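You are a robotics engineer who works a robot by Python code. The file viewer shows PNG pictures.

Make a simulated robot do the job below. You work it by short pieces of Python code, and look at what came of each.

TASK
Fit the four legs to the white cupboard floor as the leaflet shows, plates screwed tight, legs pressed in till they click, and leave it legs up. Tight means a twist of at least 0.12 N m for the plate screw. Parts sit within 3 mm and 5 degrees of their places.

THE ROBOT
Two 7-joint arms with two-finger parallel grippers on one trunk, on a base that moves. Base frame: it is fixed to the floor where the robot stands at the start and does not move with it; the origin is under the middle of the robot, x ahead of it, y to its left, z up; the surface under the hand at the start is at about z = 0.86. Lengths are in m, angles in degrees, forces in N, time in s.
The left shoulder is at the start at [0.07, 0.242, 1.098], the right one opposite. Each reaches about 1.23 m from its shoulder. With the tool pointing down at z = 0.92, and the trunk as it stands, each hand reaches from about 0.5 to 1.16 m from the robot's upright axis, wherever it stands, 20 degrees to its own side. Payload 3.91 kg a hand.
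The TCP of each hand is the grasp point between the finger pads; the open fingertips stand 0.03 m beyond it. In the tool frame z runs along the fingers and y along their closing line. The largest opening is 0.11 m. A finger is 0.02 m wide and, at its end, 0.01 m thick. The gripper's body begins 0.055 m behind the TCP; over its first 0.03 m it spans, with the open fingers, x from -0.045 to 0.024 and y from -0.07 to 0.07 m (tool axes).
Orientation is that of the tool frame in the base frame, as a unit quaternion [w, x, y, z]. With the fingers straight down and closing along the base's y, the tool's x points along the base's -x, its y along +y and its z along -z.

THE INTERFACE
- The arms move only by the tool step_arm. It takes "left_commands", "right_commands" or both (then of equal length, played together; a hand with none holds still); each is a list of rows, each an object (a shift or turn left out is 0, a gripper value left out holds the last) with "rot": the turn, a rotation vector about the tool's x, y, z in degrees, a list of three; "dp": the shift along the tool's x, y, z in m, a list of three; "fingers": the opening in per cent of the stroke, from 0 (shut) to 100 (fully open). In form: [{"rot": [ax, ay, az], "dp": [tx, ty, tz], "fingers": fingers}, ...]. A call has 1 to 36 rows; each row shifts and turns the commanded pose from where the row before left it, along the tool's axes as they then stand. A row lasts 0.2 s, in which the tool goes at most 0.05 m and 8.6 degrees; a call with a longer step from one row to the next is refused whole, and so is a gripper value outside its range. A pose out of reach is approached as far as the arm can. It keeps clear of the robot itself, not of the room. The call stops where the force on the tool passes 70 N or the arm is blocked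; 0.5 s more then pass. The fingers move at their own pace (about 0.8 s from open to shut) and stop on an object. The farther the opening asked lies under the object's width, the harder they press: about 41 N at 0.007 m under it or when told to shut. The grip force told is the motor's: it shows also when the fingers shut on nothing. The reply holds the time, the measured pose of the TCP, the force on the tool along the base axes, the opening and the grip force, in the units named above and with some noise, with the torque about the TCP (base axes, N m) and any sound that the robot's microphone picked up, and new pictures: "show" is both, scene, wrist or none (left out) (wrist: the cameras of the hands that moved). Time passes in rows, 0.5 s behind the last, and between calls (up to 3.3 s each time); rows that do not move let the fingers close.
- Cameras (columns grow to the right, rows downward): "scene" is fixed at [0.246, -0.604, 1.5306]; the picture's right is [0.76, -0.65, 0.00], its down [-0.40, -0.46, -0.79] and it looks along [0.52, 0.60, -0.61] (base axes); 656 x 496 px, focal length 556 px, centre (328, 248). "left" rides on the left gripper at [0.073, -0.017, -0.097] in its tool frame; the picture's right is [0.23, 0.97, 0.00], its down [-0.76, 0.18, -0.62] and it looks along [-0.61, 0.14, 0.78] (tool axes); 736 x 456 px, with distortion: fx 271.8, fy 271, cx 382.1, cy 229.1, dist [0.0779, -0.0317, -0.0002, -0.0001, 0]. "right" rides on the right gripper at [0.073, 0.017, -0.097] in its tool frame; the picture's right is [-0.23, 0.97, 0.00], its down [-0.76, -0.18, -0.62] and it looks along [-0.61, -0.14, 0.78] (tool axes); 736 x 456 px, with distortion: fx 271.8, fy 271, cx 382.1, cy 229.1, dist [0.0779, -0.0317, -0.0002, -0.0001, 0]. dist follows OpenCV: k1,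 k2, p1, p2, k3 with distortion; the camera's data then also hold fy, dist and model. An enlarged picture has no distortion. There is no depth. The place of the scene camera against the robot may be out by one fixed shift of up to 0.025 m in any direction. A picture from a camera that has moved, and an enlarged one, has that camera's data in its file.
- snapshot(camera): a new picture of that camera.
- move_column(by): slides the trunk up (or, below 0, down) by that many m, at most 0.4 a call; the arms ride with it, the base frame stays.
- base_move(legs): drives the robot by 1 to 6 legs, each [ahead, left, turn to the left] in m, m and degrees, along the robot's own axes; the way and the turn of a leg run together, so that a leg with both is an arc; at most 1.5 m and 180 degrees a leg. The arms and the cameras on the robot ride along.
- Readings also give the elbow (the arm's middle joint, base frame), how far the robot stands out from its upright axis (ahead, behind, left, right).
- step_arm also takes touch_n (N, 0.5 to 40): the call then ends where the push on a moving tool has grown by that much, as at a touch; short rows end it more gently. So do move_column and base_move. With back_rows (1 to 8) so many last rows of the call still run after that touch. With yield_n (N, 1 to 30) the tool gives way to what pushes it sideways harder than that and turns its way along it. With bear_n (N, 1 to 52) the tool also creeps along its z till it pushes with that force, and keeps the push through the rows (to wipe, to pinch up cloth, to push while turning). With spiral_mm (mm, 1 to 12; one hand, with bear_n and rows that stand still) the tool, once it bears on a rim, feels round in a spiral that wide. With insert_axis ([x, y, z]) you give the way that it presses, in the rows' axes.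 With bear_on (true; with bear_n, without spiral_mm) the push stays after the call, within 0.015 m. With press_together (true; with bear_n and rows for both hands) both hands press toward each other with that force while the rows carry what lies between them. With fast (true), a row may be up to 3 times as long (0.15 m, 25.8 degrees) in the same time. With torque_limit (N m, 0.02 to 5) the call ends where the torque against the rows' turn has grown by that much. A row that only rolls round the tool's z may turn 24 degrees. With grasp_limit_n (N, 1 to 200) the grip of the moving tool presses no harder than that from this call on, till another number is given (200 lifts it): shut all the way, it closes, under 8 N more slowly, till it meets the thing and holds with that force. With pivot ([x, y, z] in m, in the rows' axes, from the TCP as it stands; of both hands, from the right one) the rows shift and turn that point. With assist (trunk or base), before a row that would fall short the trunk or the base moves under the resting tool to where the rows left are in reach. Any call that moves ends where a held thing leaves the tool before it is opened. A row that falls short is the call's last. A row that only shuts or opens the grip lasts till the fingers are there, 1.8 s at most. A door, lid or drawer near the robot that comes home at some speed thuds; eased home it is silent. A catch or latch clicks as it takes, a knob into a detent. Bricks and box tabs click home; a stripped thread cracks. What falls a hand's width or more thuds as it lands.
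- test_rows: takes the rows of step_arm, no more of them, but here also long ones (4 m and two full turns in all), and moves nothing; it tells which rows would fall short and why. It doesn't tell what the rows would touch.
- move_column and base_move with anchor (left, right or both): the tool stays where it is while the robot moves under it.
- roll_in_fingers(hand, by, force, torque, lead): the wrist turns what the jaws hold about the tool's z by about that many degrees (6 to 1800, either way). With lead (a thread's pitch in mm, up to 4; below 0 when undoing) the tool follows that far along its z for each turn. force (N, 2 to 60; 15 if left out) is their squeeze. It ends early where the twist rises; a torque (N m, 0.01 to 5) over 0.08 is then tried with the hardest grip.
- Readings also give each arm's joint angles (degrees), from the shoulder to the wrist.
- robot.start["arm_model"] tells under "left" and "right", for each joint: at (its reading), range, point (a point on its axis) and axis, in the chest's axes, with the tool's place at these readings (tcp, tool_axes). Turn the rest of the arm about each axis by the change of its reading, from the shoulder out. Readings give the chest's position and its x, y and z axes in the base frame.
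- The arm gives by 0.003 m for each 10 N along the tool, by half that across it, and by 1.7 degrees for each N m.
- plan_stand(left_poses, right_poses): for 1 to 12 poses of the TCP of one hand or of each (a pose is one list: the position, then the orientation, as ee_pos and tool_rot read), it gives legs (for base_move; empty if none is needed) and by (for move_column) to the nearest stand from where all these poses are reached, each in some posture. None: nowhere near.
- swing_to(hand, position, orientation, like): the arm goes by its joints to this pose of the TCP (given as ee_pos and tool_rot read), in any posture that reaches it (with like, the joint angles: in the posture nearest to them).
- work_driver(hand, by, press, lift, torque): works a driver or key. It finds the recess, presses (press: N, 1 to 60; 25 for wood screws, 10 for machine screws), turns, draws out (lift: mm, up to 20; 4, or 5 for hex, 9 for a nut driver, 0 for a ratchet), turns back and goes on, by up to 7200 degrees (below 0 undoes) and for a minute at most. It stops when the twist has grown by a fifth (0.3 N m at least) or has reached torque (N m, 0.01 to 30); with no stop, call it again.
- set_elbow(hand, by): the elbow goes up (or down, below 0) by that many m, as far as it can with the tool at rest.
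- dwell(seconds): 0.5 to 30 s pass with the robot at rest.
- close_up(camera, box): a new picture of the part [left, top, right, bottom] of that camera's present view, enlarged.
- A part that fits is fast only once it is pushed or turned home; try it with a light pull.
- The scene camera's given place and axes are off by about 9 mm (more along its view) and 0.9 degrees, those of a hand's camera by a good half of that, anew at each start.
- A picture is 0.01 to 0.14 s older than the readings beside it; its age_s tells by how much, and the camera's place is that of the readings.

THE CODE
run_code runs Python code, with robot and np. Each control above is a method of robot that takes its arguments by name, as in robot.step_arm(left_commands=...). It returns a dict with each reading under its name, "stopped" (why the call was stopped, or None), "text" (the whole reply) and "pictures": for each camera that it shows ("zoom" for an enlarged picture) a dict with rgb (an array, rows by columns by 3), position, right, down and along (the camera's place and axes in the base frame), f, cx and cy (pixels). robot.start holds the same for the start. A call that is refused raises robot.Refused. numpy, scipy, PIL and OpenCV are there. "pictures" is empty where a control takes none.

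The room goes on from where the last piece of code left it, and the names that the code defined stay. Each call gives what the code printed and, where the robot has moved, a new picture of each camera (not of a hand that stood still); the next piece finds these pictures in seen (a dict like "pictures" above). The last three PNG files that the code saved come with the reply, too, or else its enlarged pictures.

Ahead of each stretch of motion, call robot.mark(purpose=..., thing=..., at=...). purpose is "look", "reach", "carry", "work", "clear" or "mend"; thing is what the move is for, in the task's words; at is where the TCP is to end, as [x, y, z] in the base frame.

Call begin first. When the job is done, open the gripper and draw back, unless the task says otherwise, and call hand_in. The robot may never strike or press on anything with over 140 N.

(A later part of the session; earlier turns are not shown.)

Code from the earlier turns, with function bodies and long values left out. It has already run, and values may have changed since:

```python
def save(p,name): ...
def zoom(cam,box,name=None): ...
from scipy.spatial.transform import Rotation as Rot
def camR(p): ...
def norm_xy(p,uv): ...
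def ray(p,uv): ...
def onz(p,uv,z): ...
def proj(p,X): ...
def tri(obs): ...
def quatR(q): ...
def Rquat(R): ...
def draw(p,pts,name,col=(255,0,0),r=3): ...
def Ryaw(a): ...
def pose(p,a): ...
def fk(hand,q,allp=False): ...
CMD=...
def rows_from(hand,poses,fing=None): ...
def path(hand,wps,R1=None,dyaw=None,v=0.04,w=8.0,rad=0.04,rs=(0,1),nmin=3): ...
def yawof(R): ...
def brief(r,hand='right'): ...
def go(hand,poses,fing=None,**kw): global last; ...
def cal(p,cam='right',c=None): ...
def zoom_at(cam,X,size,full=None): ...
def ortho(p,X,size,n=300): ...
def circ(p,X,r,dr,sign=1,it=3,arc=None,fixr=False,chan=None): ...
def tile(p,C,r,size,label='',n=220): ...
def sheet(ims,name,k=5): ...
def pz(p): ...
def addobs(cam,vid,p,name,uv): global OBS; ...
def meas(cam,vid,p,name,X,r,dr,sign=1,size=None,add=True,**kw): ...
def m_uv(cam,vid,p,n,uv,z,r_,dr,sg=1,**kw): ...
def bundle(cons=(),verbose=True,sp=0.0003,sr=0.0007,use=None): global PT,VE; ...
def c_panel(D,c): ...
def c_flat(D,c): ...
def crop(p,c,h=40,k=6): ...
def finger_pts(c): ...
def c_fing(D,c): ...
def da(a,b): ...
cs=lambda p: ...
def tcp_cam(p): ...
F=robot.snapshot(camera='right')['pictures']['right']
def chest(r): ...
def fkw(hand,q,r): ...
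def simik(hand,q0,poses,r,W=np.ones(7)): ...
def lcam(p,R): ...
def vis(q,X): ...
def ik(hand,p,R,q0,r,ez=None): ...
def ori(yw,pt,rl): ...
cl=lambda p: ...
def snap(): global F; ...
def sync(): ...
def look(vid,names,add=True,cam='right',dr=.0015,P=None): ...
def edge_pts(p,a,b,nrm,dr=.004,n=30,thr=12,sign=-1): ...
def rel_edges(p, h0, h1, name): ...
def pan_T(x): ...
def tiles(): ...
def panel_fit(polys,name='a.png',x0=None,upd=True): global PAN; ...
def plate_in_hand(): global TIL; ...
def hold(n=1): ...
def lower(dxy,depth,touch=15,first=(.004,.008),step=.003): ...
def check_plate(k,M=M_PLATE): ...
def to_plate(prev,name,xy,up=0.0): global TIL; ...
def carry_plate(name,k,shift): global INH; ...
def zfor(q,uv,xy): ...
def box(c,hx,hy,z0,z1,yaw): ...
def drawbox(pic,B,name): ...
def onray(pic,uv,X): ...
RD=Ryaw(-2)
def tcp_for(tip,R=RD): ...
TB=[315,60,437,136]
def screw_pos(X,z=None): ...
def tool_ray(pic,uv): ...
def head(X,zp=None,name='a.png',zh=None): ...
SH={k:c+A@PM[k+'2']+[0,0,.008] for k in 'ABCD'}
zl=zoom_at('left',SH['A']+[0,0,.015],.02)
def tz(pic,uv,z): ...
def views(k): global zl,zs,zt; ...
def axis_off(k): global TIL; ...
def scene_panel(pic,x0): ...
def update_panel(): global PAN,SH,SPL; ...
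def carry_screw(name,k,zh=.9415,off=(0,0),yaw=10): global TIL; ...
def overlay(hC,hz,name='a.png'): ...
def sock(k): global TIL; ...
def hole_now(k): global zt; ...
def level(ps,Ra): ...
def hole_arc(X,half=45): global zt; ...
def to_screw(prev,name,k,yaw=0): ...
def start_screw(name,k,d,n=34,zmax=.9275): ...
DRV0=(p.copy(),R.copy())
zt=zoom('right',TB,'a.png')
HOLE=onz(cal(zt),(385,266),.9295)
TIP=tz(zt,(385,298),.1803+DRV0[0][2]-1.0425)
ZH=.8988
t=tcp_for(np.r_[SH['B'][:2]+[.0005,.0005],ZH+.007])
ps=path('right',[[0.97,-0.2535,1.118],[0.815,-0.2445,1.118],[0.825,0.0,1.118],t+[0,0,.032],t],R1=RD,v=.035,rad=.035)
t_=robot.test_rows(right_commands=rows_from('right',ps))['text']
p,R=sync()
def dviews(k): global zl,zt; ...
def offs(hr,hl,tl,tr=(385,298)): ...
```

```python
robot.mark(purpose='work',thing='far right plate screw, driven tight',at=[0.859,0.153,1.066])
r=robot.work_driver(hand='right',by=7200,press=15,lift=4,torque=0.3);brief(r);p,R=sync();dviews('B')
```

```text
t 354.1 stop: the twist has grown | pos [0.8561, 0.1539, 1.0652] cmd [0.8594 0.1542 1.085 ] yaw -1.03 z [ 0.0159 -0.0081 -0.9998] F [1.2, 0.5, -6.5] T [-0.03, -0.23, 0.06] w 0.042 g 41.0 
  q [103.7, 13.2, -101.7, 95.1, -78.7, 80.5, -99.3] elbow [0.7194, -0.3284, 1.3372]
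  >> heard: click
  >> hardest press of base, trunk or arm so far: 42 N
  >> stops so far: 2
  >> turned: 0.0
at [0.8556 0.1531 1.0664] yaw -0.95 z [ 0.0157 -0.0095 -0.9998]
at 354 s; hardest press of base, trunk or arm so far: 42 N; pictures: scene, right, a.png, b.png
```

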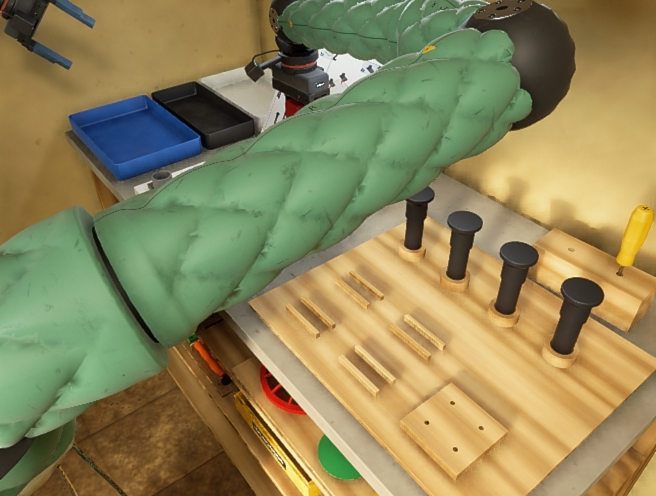

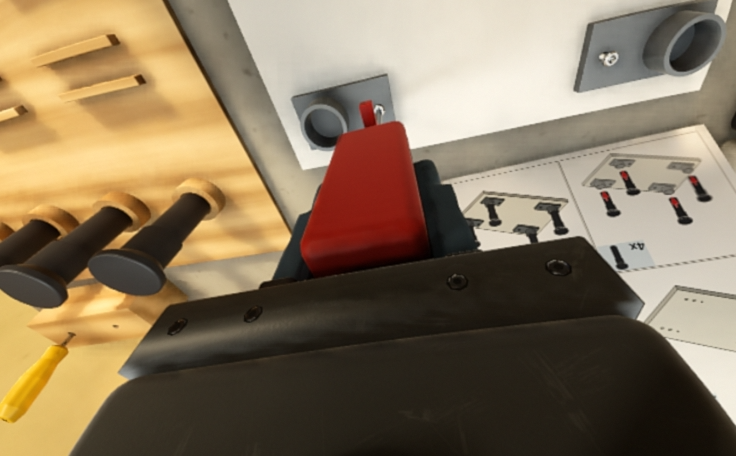

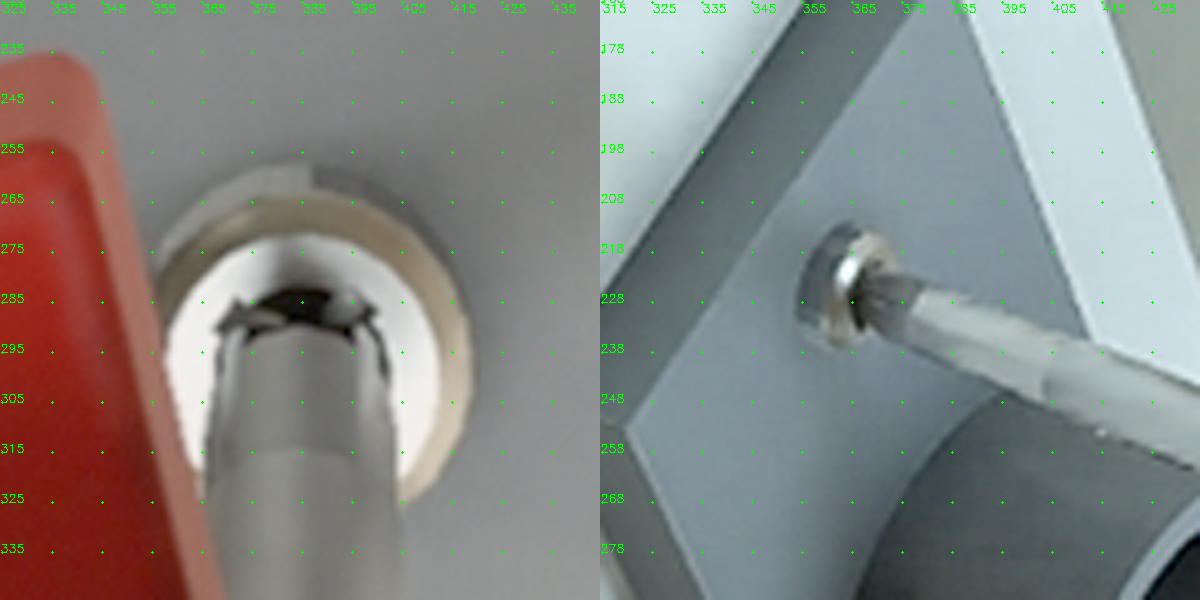

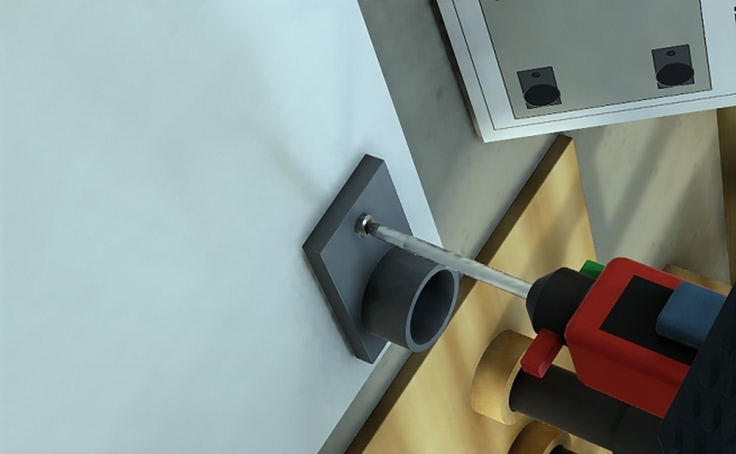

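```python
def to_head(name,k,off):
    p,R=CMD['right'];t=tcp_for(np.r_[SH[k][:2]+off,ZH+.007])
    robot.mark(purpose='carry',thing='electric driver, to the '+name,at=list(map(float,t)))
    ps=path('right',[np.r_[p[:2],1.112],np.r_[t[:2],1.112],t],R1=RD,v=.03,rad=.02,rs=(.25,.9))
    go('right',ps);p,R=sync();dviews(k);return p,R
p,R=to_head('far left plate screw','D',[.001,.0005])
```

```text
t 356.8 stop: None | pos [0.872, 0.3471, 1.0862] cmd [0.8686 0.348  1.087 ] yaw -2.18 z [-0.0099  0.0042 -0.9999] F [-0.4, -0.6, -3.0] T [0.01, -0.01, 0.0] w 0.042 g 41.4 
  q [102.1, -7.1, -98.5, 71.7, -75.3, 84.0, -100.6] elbow [0.7164, -0.1387, 1.322]
  >> right joints allow a turn about the tool's z of: [290.0, -70.0]
  >> hardest press of base, trunk or arm so far: 42 N
  >> stops so far: 2
at [0.8718 0.3476 1.0859] yaw -2.16 z [-0.0086  0.0026 -1.    ]
at 357 s; hardest press of base, trunk or arm so far: 42 N; pictures: scene, right, a.png, b.png
```

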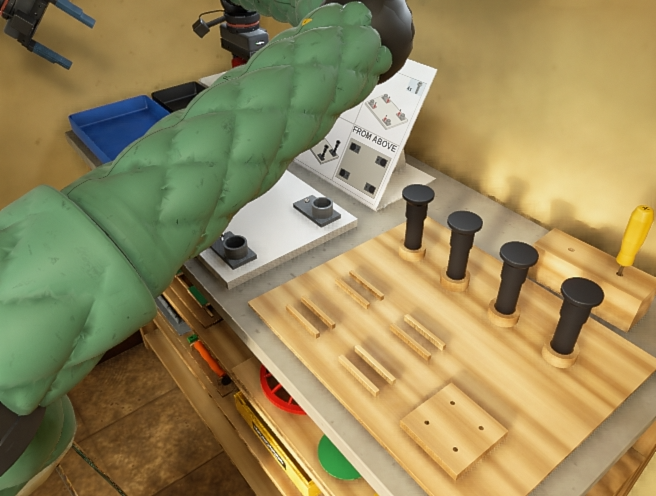

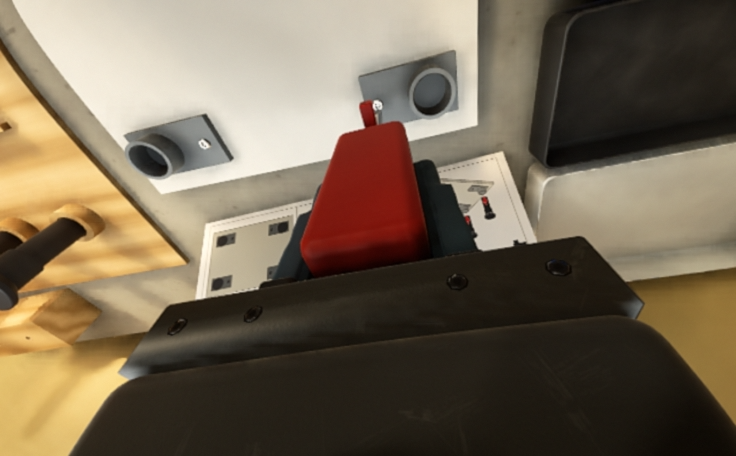

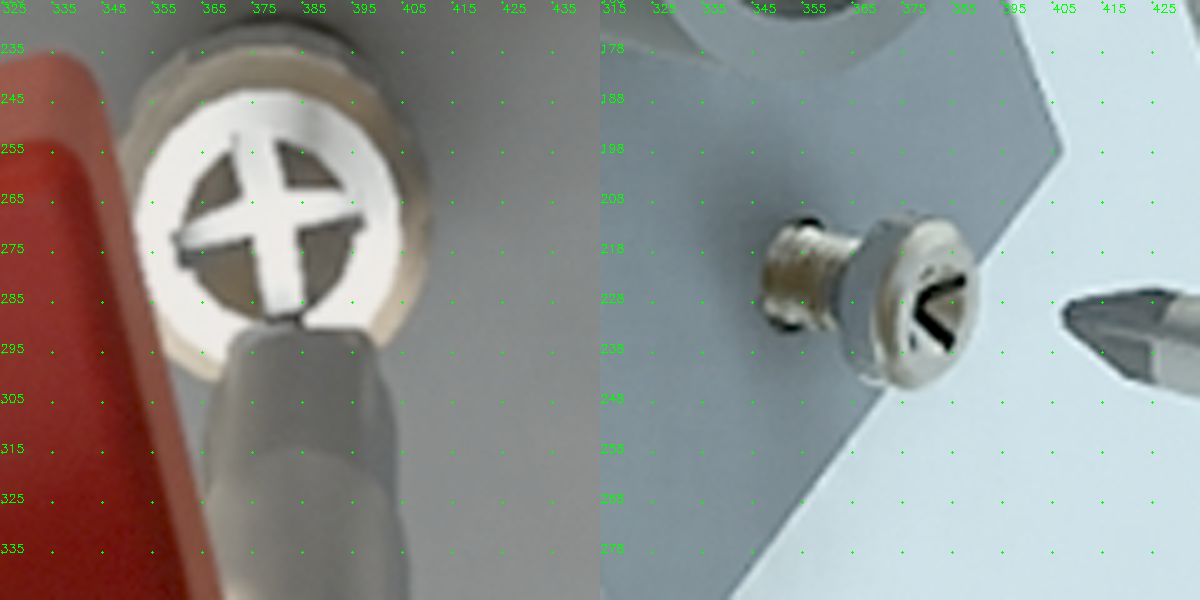

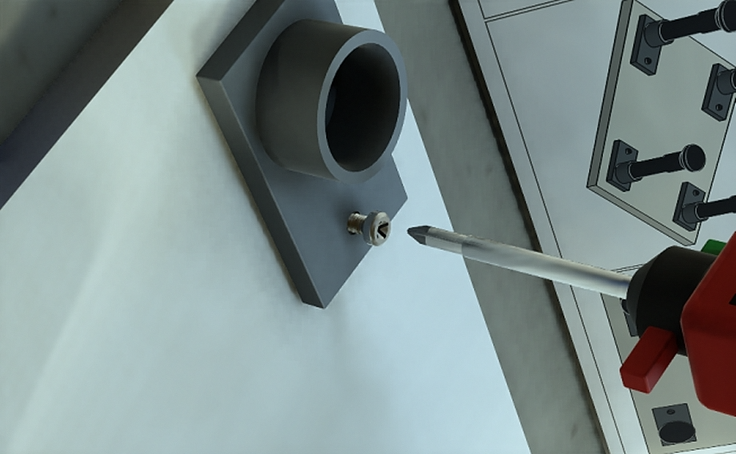

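```python
TIP=tz(zt,(386,295),.180);print(TIP)
d=offs((378.5,270),(382.5,230),(407,231),(386,295))
def nudge(d):
    p,R=CMD['right'];tip=p+R@TIP
    go('right',[(tcp_for(tip+[d[0]*.8,d[1]*.8,-.001]),RD)]);return sync()
robot.mark(purpose='work',thing='far left plate screw, driven tight',at=[0.868,0.347,1.066])
if np.hypot(*d[:2])>.0015: p,R=nudge(d);dviews('D')
else:
    r=robot.work_driver(hand='right',by=7200,press=15,lift=4,torque=0.3);brief(r);p,R=sync();dviews('D')
```

```text
[ 0.0007 -0.0002  0.18  ]
two cams [-1.5703 -0.7241 -9.2641] [0.0009, 0.0009] [0.0007, 0.0007] hand cam [-2.3643 -0.6526 -7.1431] [0.8671 0.3473 0.8988]
t 357.4 stop: None | pos [0.8673, 0.3472, 1.0855] cmd [0.869  0.3475 1.0849] yaw -2.18 z [ 0.004   0.0019 -1.    ] F [0.8, 0.1, -3.2] T [0.02, 0.01, 0.01] w 0.042 g 41.3 
  q [102.3, -6.9, -98.7, 72.6, -75.8, 83.6, -99.9] elbow [0.7178, -0.14, 1.3247]
  >> right joints allow a turn about the tool's z of: [290.0, -70.0]
  >> hardest press of base, trunk or arm so far: 42 N
  >> stops so far: 2
at [0.8687 0.3467 1.0864] yaw -2.27 z [ 0.0039  0.0029 -1.    ]
at 357 s; hardest press of base, trunk or arm so far: 42 N; pictures: scene, right, a.png, b.png
```

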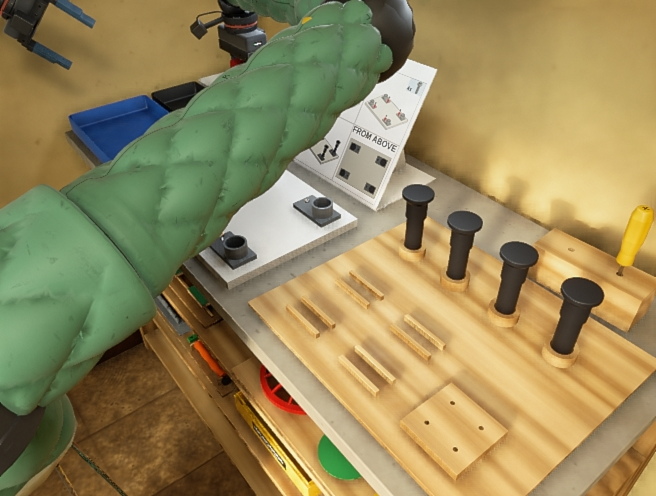

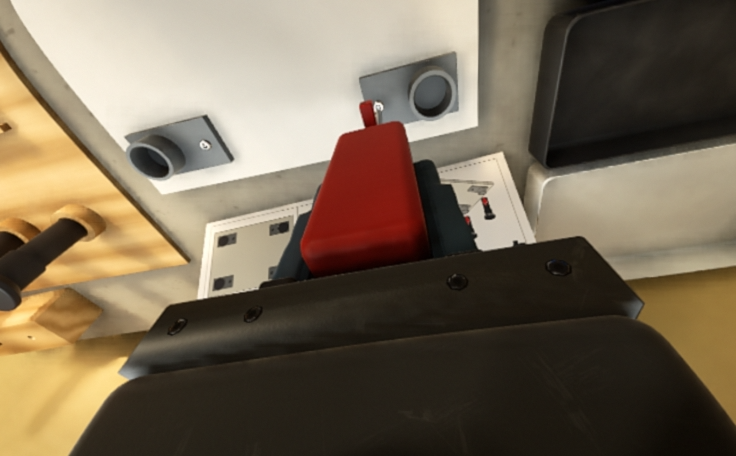

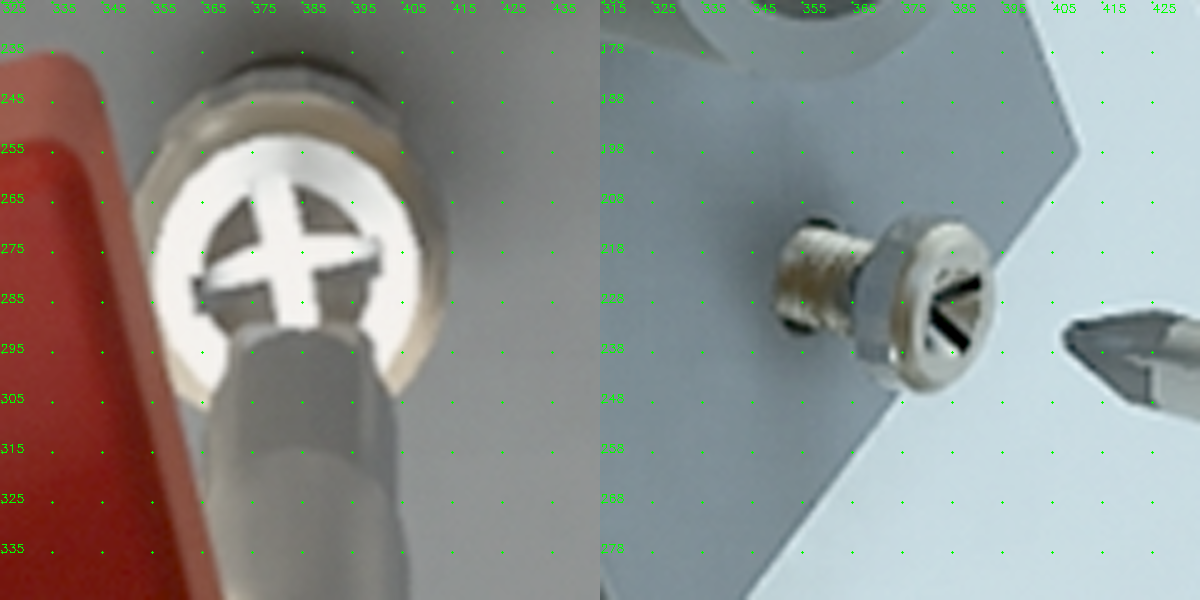

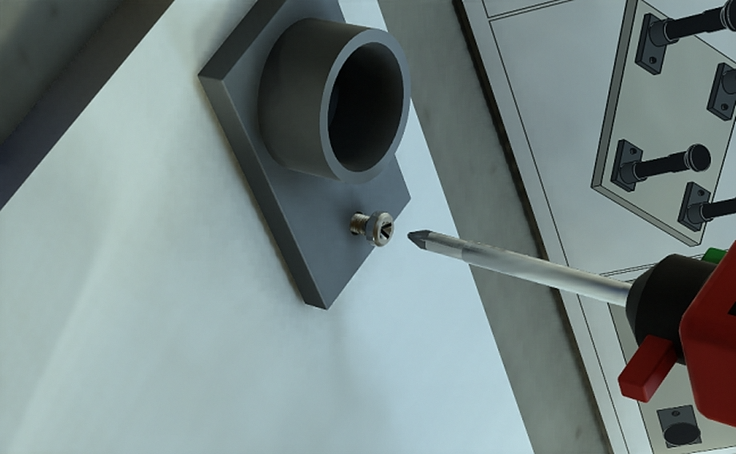

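```python
d=offs((382,279),(386,231),(407,235),(386,295));assert np.hypot(*d[:2])<.0018
r=robot.work_driver(hand='right',by=7200,press=15,lift=4,torque=0.3);brief(r);p,R=sync();dviews('D')
```

```text
two cams [-0.2295 -0.5344 -8.5898] [0.0007, 0.0007] [0.0006, 0.0006] hand cam [-0.6577 -0.5139 -7.6243] [0.8681 0.3466 0.8988]
t 379.1 stop: the twist has grown | pos [0.8668, 0.3475, 1.0658] cmd [0.8687 0.3467 1.0864] yaw -0.80 z [ 0.01   -0.0021 -0.9999] F [0.2, -0.8, -10.3] T [-0.04, -0.14, 0.11] w 0.042 g 41.0 
  q [101.2, -6.9, -99.3, 73.2, -77.2, 82.8, -100.6] elbow [0.7203, -0.1412, 1.3148]
  >> heard: click
  >> hardest press of base, trunk or arm so far: 42 N
  >> stops so far: 2
  >> turned: 0.0
at [0.8669 0.3461 1.0659] yaw -0.74 z [ 0.0104 -0.0026 -0.9999]
at 379 s; hardest press of base, trunk or arm so far: 42 N; pictures: scene, right, a.png, b.png
```

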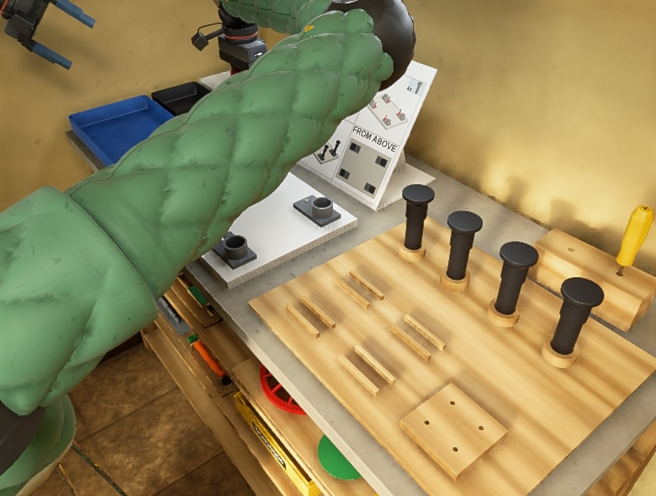

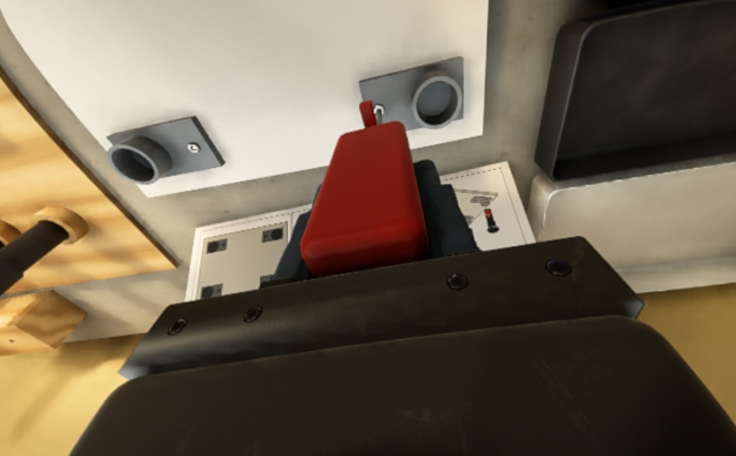

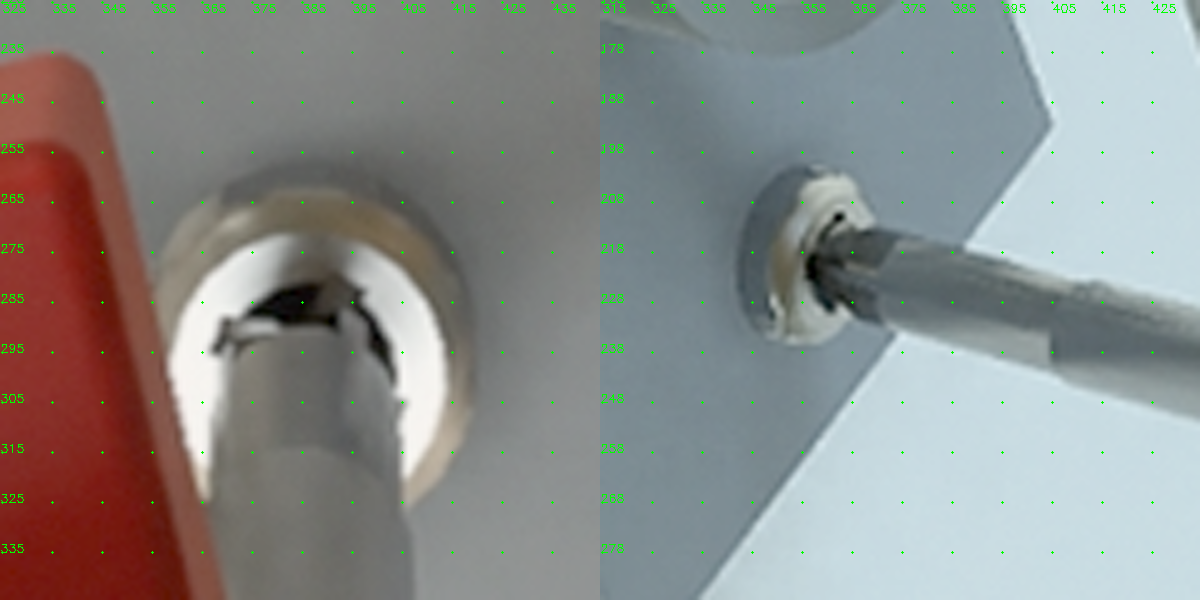

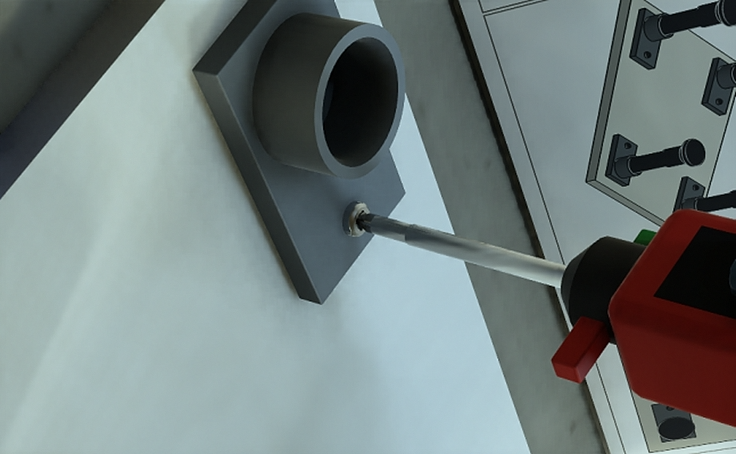

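```python
def unseat():
    p,R=CMD['right'];R2=Rot.from_euler('z',.7,degrees=True).as_matrix()@R
    return [(p+[0,0,z],R2) for z in(0.0,.002,.005,.009)]
def to_head(name,k,off):
    p,R=CMD['right'];t=tcp_for(np.r_[SH[k][:2]+off,ZH+.006])
    robot.mark(purpose='carry',thing='electric driver, to the '+name,at=list(map(float,t)))
    up=unseat();CMD['right']=list(up[-1]);ps=up+path('right',[np.r_[p[:2],1.112],np.r_[t[:2],1.112],t],R1=RD,v=.03,rad=.02,rs=(.1,.9));CMD['right']=[p,R]
    go('right',ps);p,R=sync();dviews(k);return p,R
p,R=to_head('near left plate screw','C',[-.0005,.0003])
```

```text
t 382.6 stop: None | pos [0.6672, 0.3577, 1.0859] cmd [0.668  0.3565 1.0848] yaw -2.18 z [ 0.0001  0.004  -1.    ] F [0.3, 0.1, -3.5] T [-0.02, -0.01, -0.01] w 0.042 g 40.7 
  q [105.4, -6.5, -96.3, 95.8, -75.8, 80.1, -77.2] elbow [0.7147, -0.1423, 1.3553]
  >> right joints allow a turn about the tool's z of: [240.0, -90.0]
  >> hardest press of base, trunk or arm so far: 42 N
  >> stops so far: 2
at [0.6679 0.3577 1.0869] yaw -2.38 z [-0.0012  0.0037 -1.    ]
at 383 s; hardest press of base, trunk or arm so far: 42 N; pictures: scene, right, a.png, b.png
```

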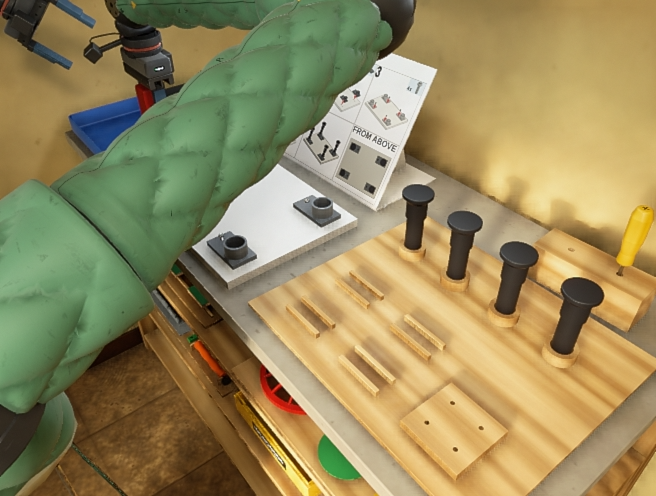

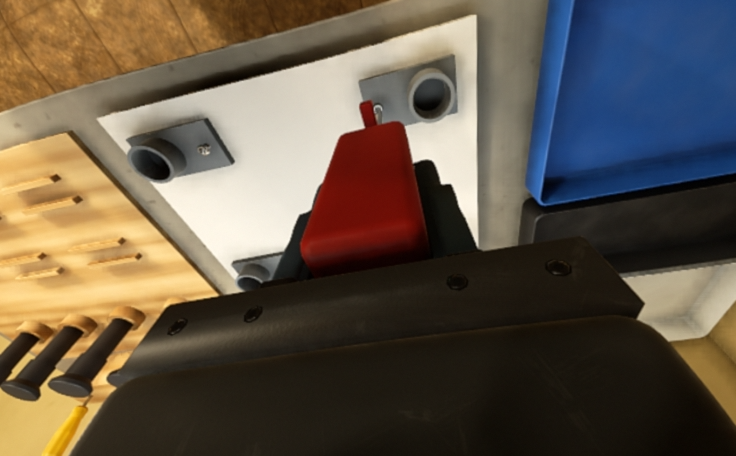

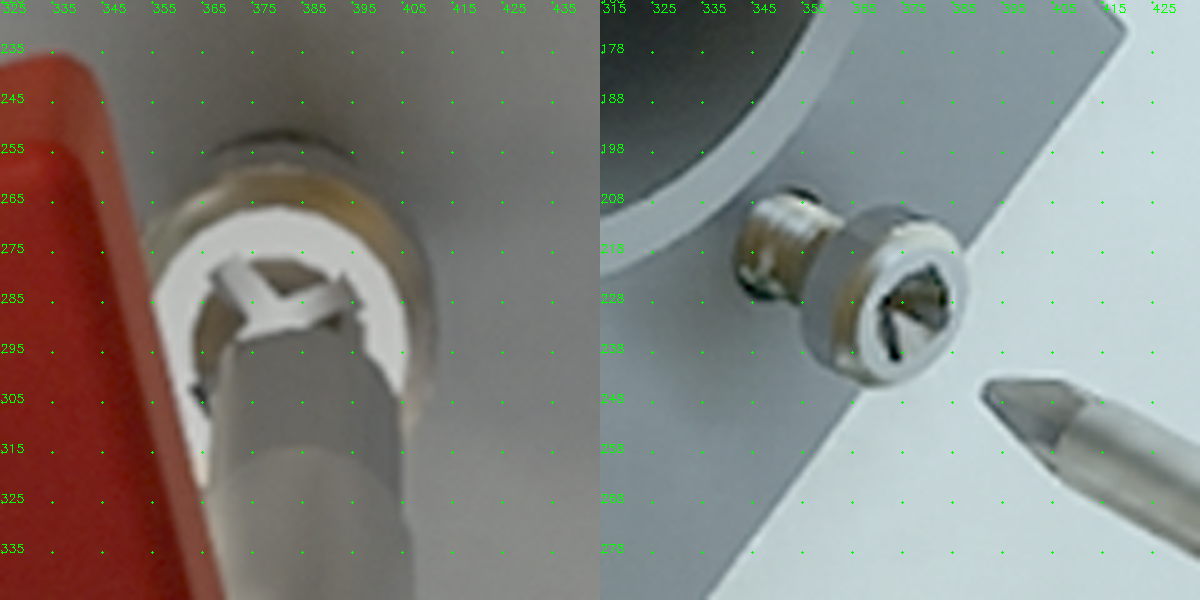

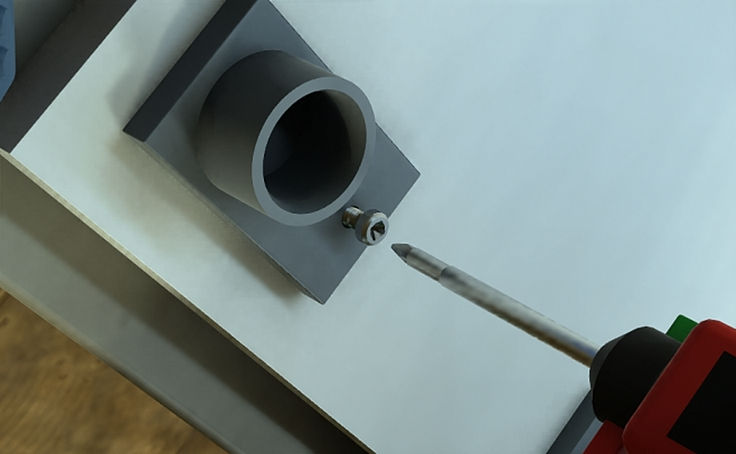

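```python
d=offs((380,292.5),(377,230),(391,246),(387,294))
robot.mark(purpose='work',thing='near left plate screw, driven tight',at=[0.669,0.356,1.066])
if np.hypot(*d[:2])>.0015: p,R=nudge(d);dviews('C')
else:
    r=robot.work_driver(hand='right',by=7200,press=15,lift=4,torque=0.3);brief(r);p,R=sync();dviews('C')
```

```text
two cams [ 2.2859 -1.7781 -9.7463] [0.001, 0.001] [0.0006, 0.0006] hand cam [ 1.3812 -1.4622 -8.1437] [0.6684 0.3568 0.8988]
t 383.3 stop: None | pos [0.6681, 0.3583, 1.0846] cmd [0.6695 0.357  1.0859] yaw -1.83 z [-0.0081 -0.0039 -1.    ] F [0.4, 0.3, -2.8] T [-0.02, 0.03, 0.0] w 0.042 g 41.1 
  q [105.2, -6.7, -96.4, 95.3, -75.5, 80.6, -78.3] elbow [0.7147, -0.1411, 1.3508]
  >> right joints allow a turn about the tool's z of: [240.0, -90.0]
  >> hardest press of base, trunk or arm so far: 42 N
  >> stops so far: 2
at [0.6691 0.3584 1.0857] yaw -1.78 z [-0.0087 -0.0027 -1.    ]
at 383 s; hardest press of base, trunk or arm so far: 42 N; pictures: scene, a.png, b.png
```

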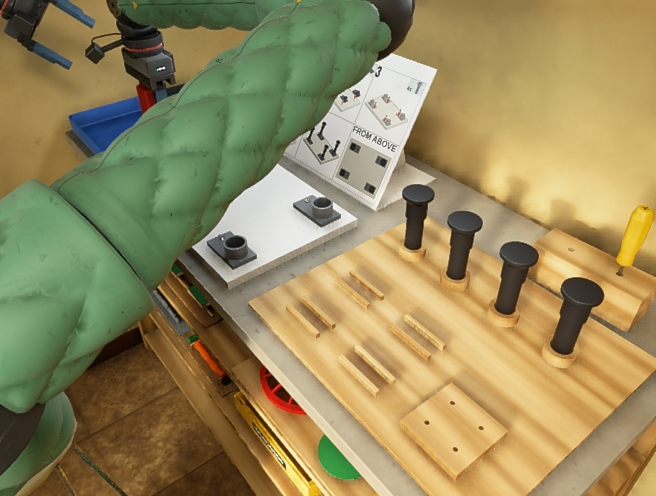

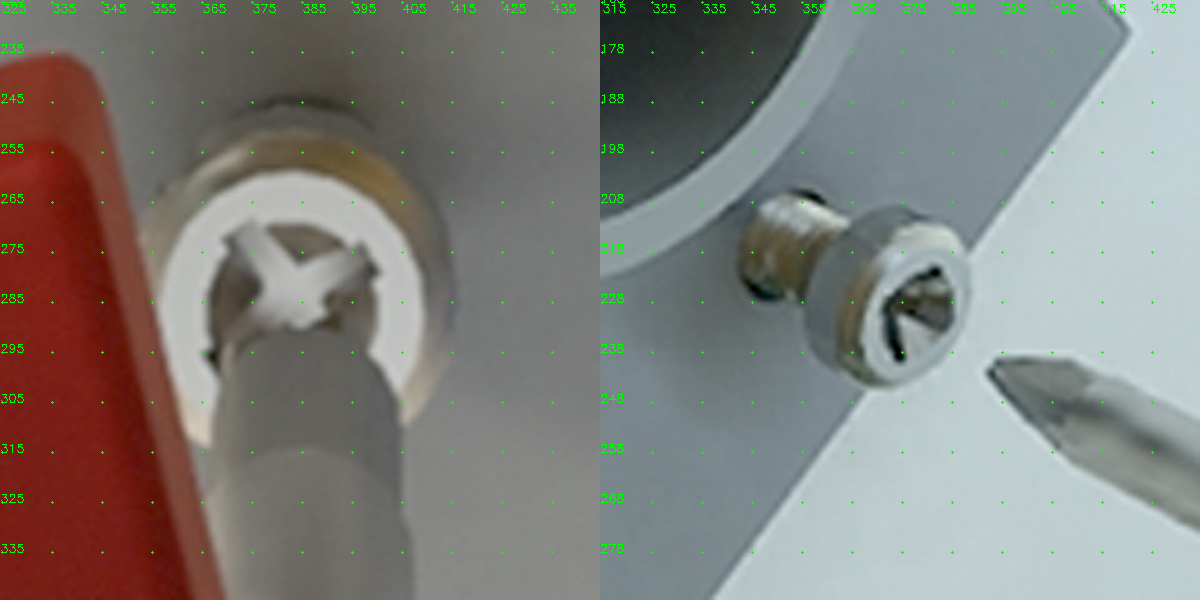

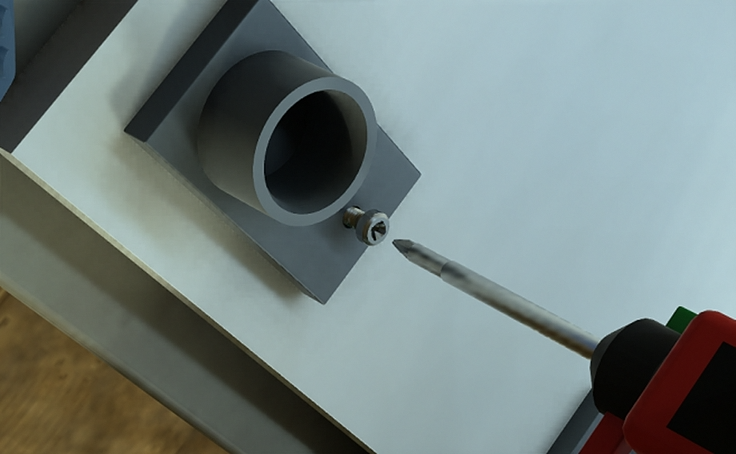

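```python
d=offs((383,285),(378,230),(392,241.5),(387,294));assert np.hypot(*d[:2])<.0018
r=robot.work_driver(hand='right',by=7200,press=15,lift=4,torque=0.3);brief(r);p,R=sync();dviews('C')
```

```text
two cams [ 0.8678 -0.8884 -7.964 ] [0.0017, 0.0017] [0.0013, 0.0013] hand cam [ 0.04   -0.6021 -6.9375] [0.6668 0.3572 0.8988]
t 404.0 stop: the twist has grown | pos [0.6672, 0.3555, 1.0647] cmd [0.6691 0.3584 1.0857] yaw -0.34 z [ 0.01    0.004  -0.9999] F [0.3, 0.9, -7.6] T [0.11, -0.1, 0.11] w 0.042 g 41.1 
  q [104.2, -6.5, -97.4, 96.6, -78.0, 79.3, -78.4] elbow [0.7162, -0.144, 1.3415]
  >> heard: click
  >> hardest press of base, trunk or arm so far: 42 N
  >> stops so far: 2
  >> turned: 0.0
at [0.6675 0.3555 1.0657] yaw -0.40 z [ 0.0107  0.0025 -0.9999]
at 404 s; hardest press of base, trunk or arm so far: 42 N; pictures: scene, right, a.png, b.png
```

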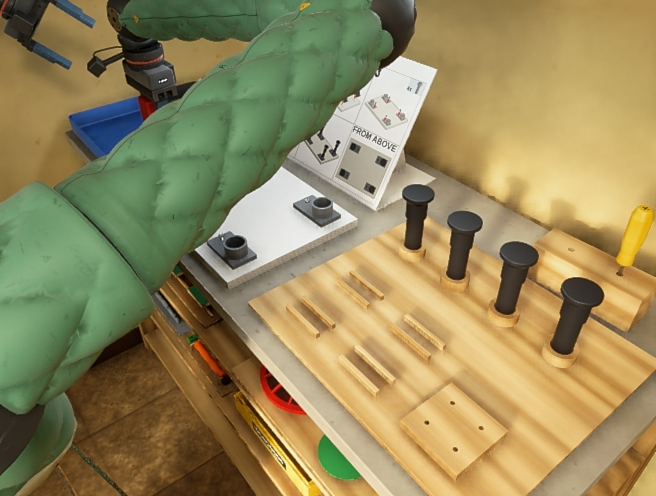

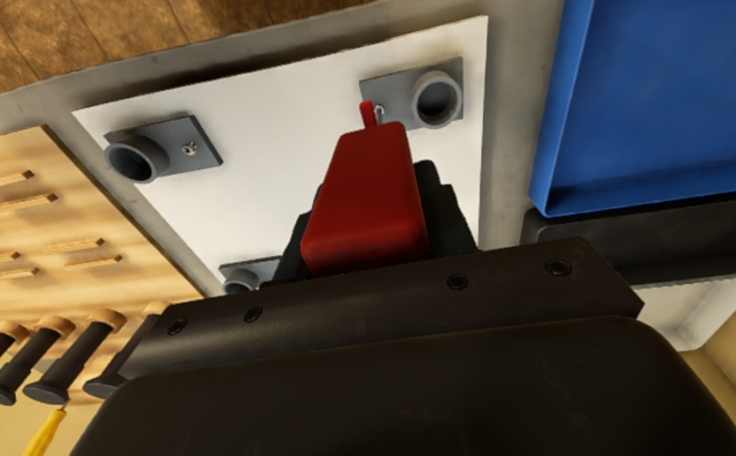

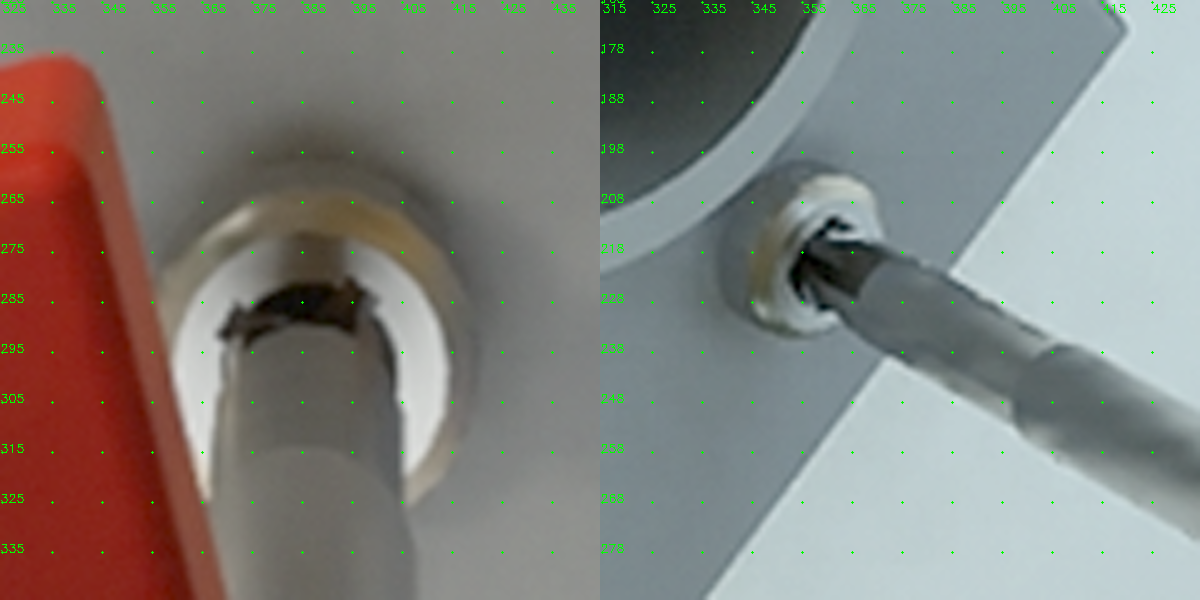

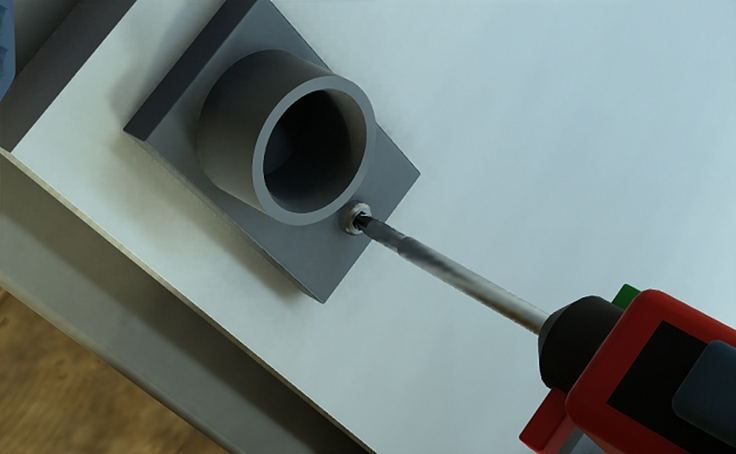

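```python
hA=onz(cal(F),(188,150.5),ZH);print(hA,SH['A'])
p,R=to_head('near right plate screw','A',[0,0])
```

```text
[0.6589 0.161  0.8988] [0.6589 0.1602 0.8851]
t 407.5 stop: None | pos [0.6586, 0.1594, 1.0865] cmd [0.6597 0.1604 1.0848] yaw -2.06 z [-0.002  0.    -1.   ] F [0.4, -0.3, -3.4] T [0.0, -0.04, -0.01] w 0.042 g 40.7 
  q [105.7, 14.1, -97.0, 117.4, -78.0, 80.2, -76.5] elbow [0.7128, -0.3384, 1.357]
  >> right joints allow a turn about the tool's z of: [290.0, -90.0]
  >> hardest press of base, trunk or arm so far: 42 N
  >> stops so far: 2
at [0.659  0.1587 1.0876] yaw -2.20 z [-0.0016 -0.0006 -1.    ]
at 407 s; hardest press of base, trunk or arm so far: 42 N; pictures: scene, right, a.png, b.png
```

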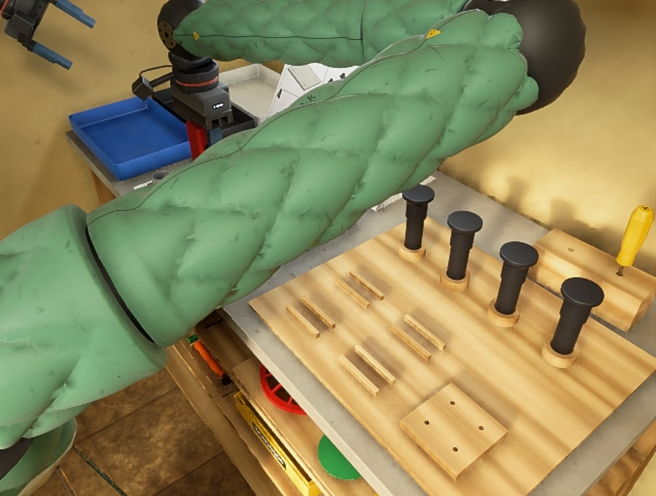

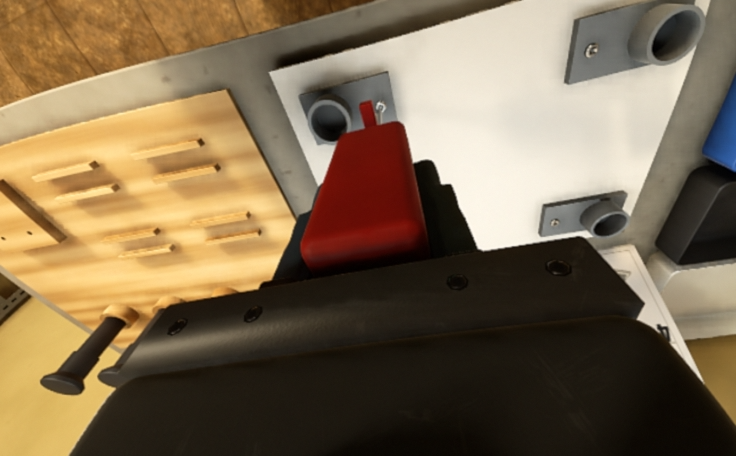

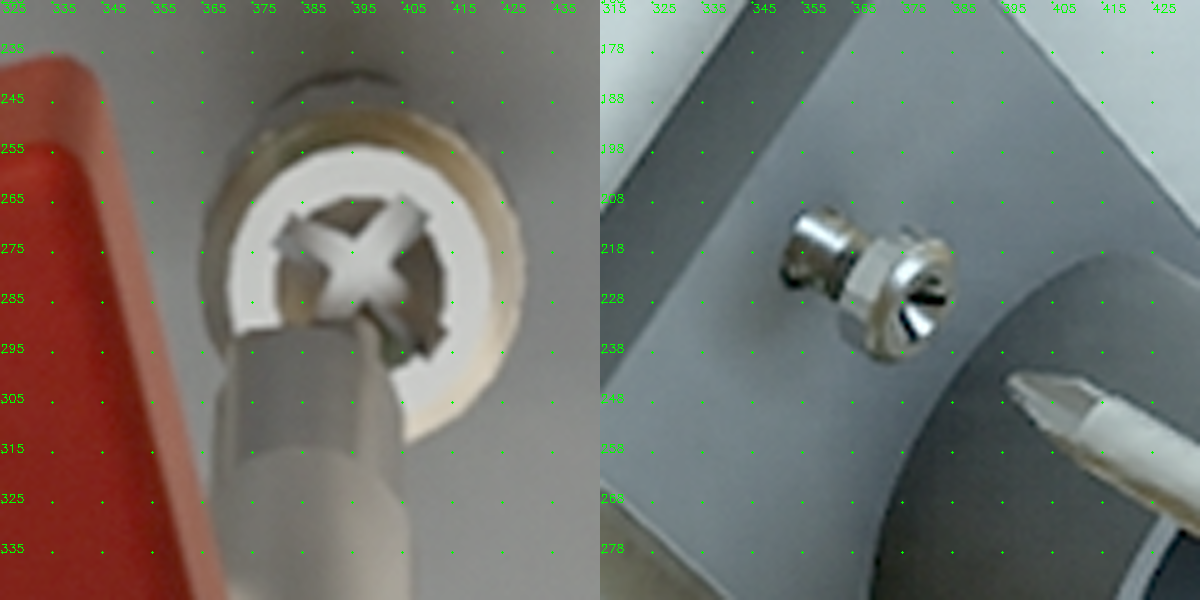

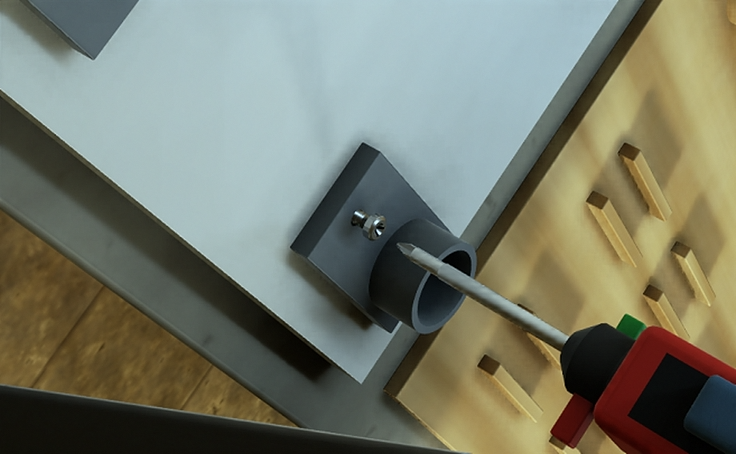

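```python
d=offs((396.5,280.5),(379,229),(396,244),(387,294))
robot.mark(purpose='work',thing='near right plate screw, driven tight',at=[0.659,0.161,1.066])
go('right',[(p+[d[0]*.5,d[1]*.8,-.004],R)]);p,R=sync();dviews('A')
```

```text
two cams [ 1.2429  1.3185 -9.63  ] [0.0022, 0.0022] [0.0018, 0.0018] hand cam [ 0.4641  1.632  -8.799 ] [0.6585 0.1601 0.8988]
t 408.0 stop: None | pos [0.6585, 0.1611, 1.0814] cmd [0.6597 0.1597 1.0836] yaw -2.06 z [-0.002  0.    -1.   ] F [-0.7, 0.5, -4.1] T [-0.03, -0.04, -0.05] w 0.042 g 41.0 
  q [105.5, 13.9, -97.2, 117.2, -78.4, 80.0, -76.4] elbow [0.7144, -0.3383, 1.3519]
  >> right joints allow a turn about the tool's z of: [290.0, -90.0]
  >> hardest press of base, trunk or arm so far: 42 N
  >> stops so far: 2
at [0.6599 0.1605 1.0823] yaw -2.19 z [-0.002  -0.0011 -1.    ]
at 408 s; hardest press of base, trunk or arm so far: 42 N; pictures: scene, right, a.png, b.png
```

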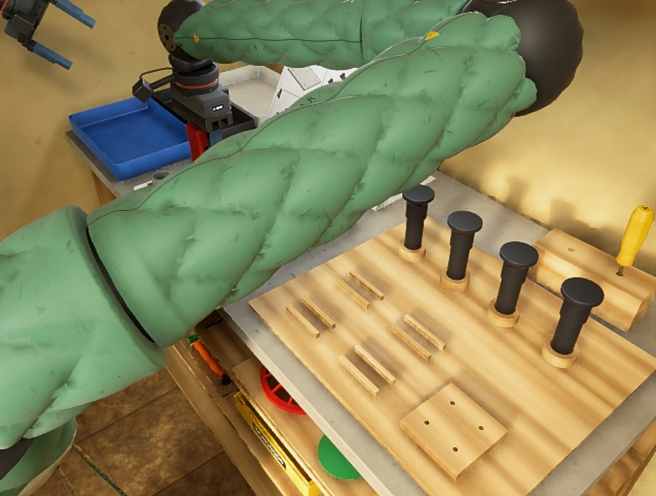

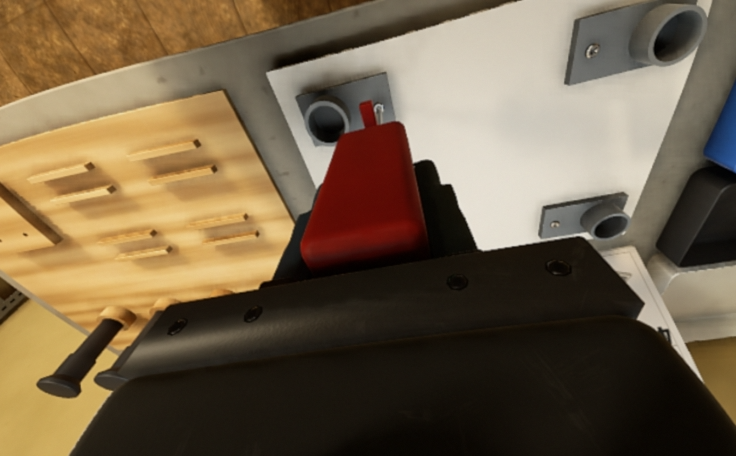

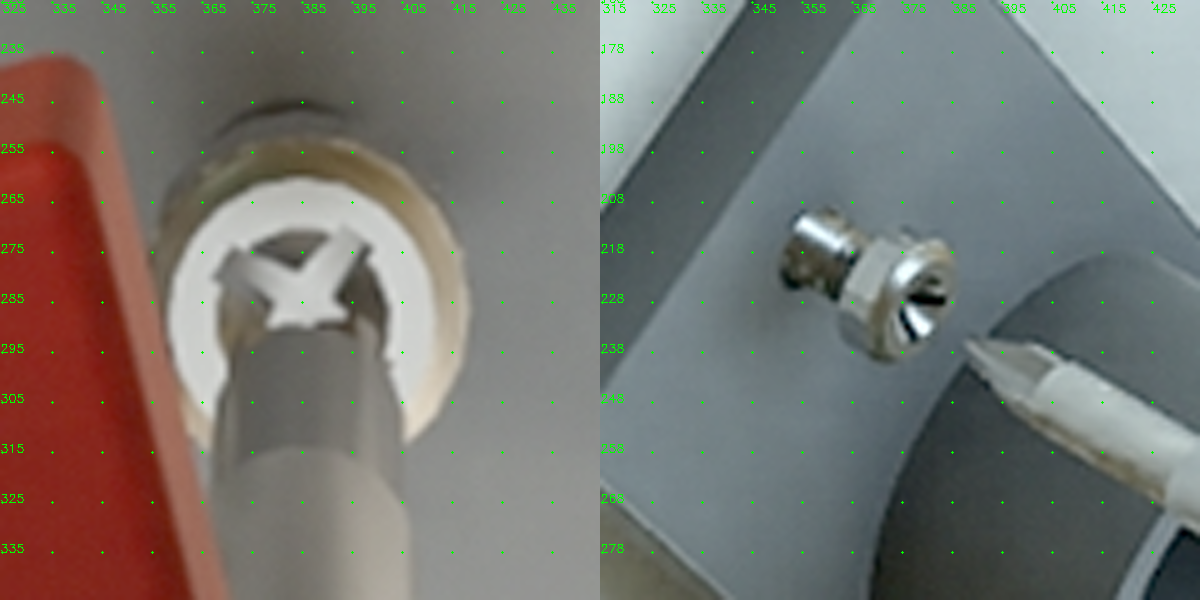

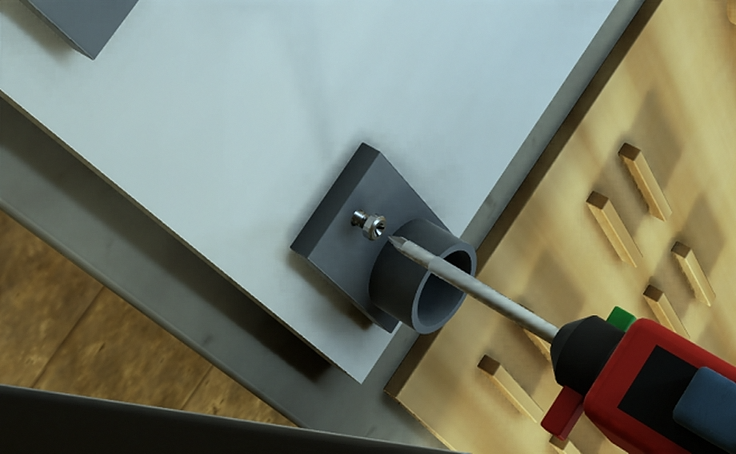

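```python
r=robot.work_driver(hand='right',by=7200,press=15,lift=4,torque=0.3);brief(r);p,R=sync();dviews('A')
```

```text
t 429.7 stop: the twist has grown | pos [0.659, 0.1612, 1.0651] cmd [0.6599 0.1605 1.0823] yaw -0.69 z [ 0.004 -0.002 -1.   ] F [-0.4, 0.1, -5.2] T [0.09, -0.08, 0.07] w 0.042 g 40.5 
  q [104.2, 13.7, -97.9, 117.5, -80.4, 79.7, -77.1] elbow [0.7196, -0.3338, 1.3409]
  >> heard: click
  >> hardest press of base, trunk or arm so far: 42 N
  >> stops so far: 2
  >> turned: 0.0
at [0.6592 0.1617 1.065 ] yaw -0.75 z [ 0.0036 -0.0004 -1.    ]
at 430 s; hardest press of base, trunk or arm so far: 42 N; pictures: scene, right, a.png, b.png
```

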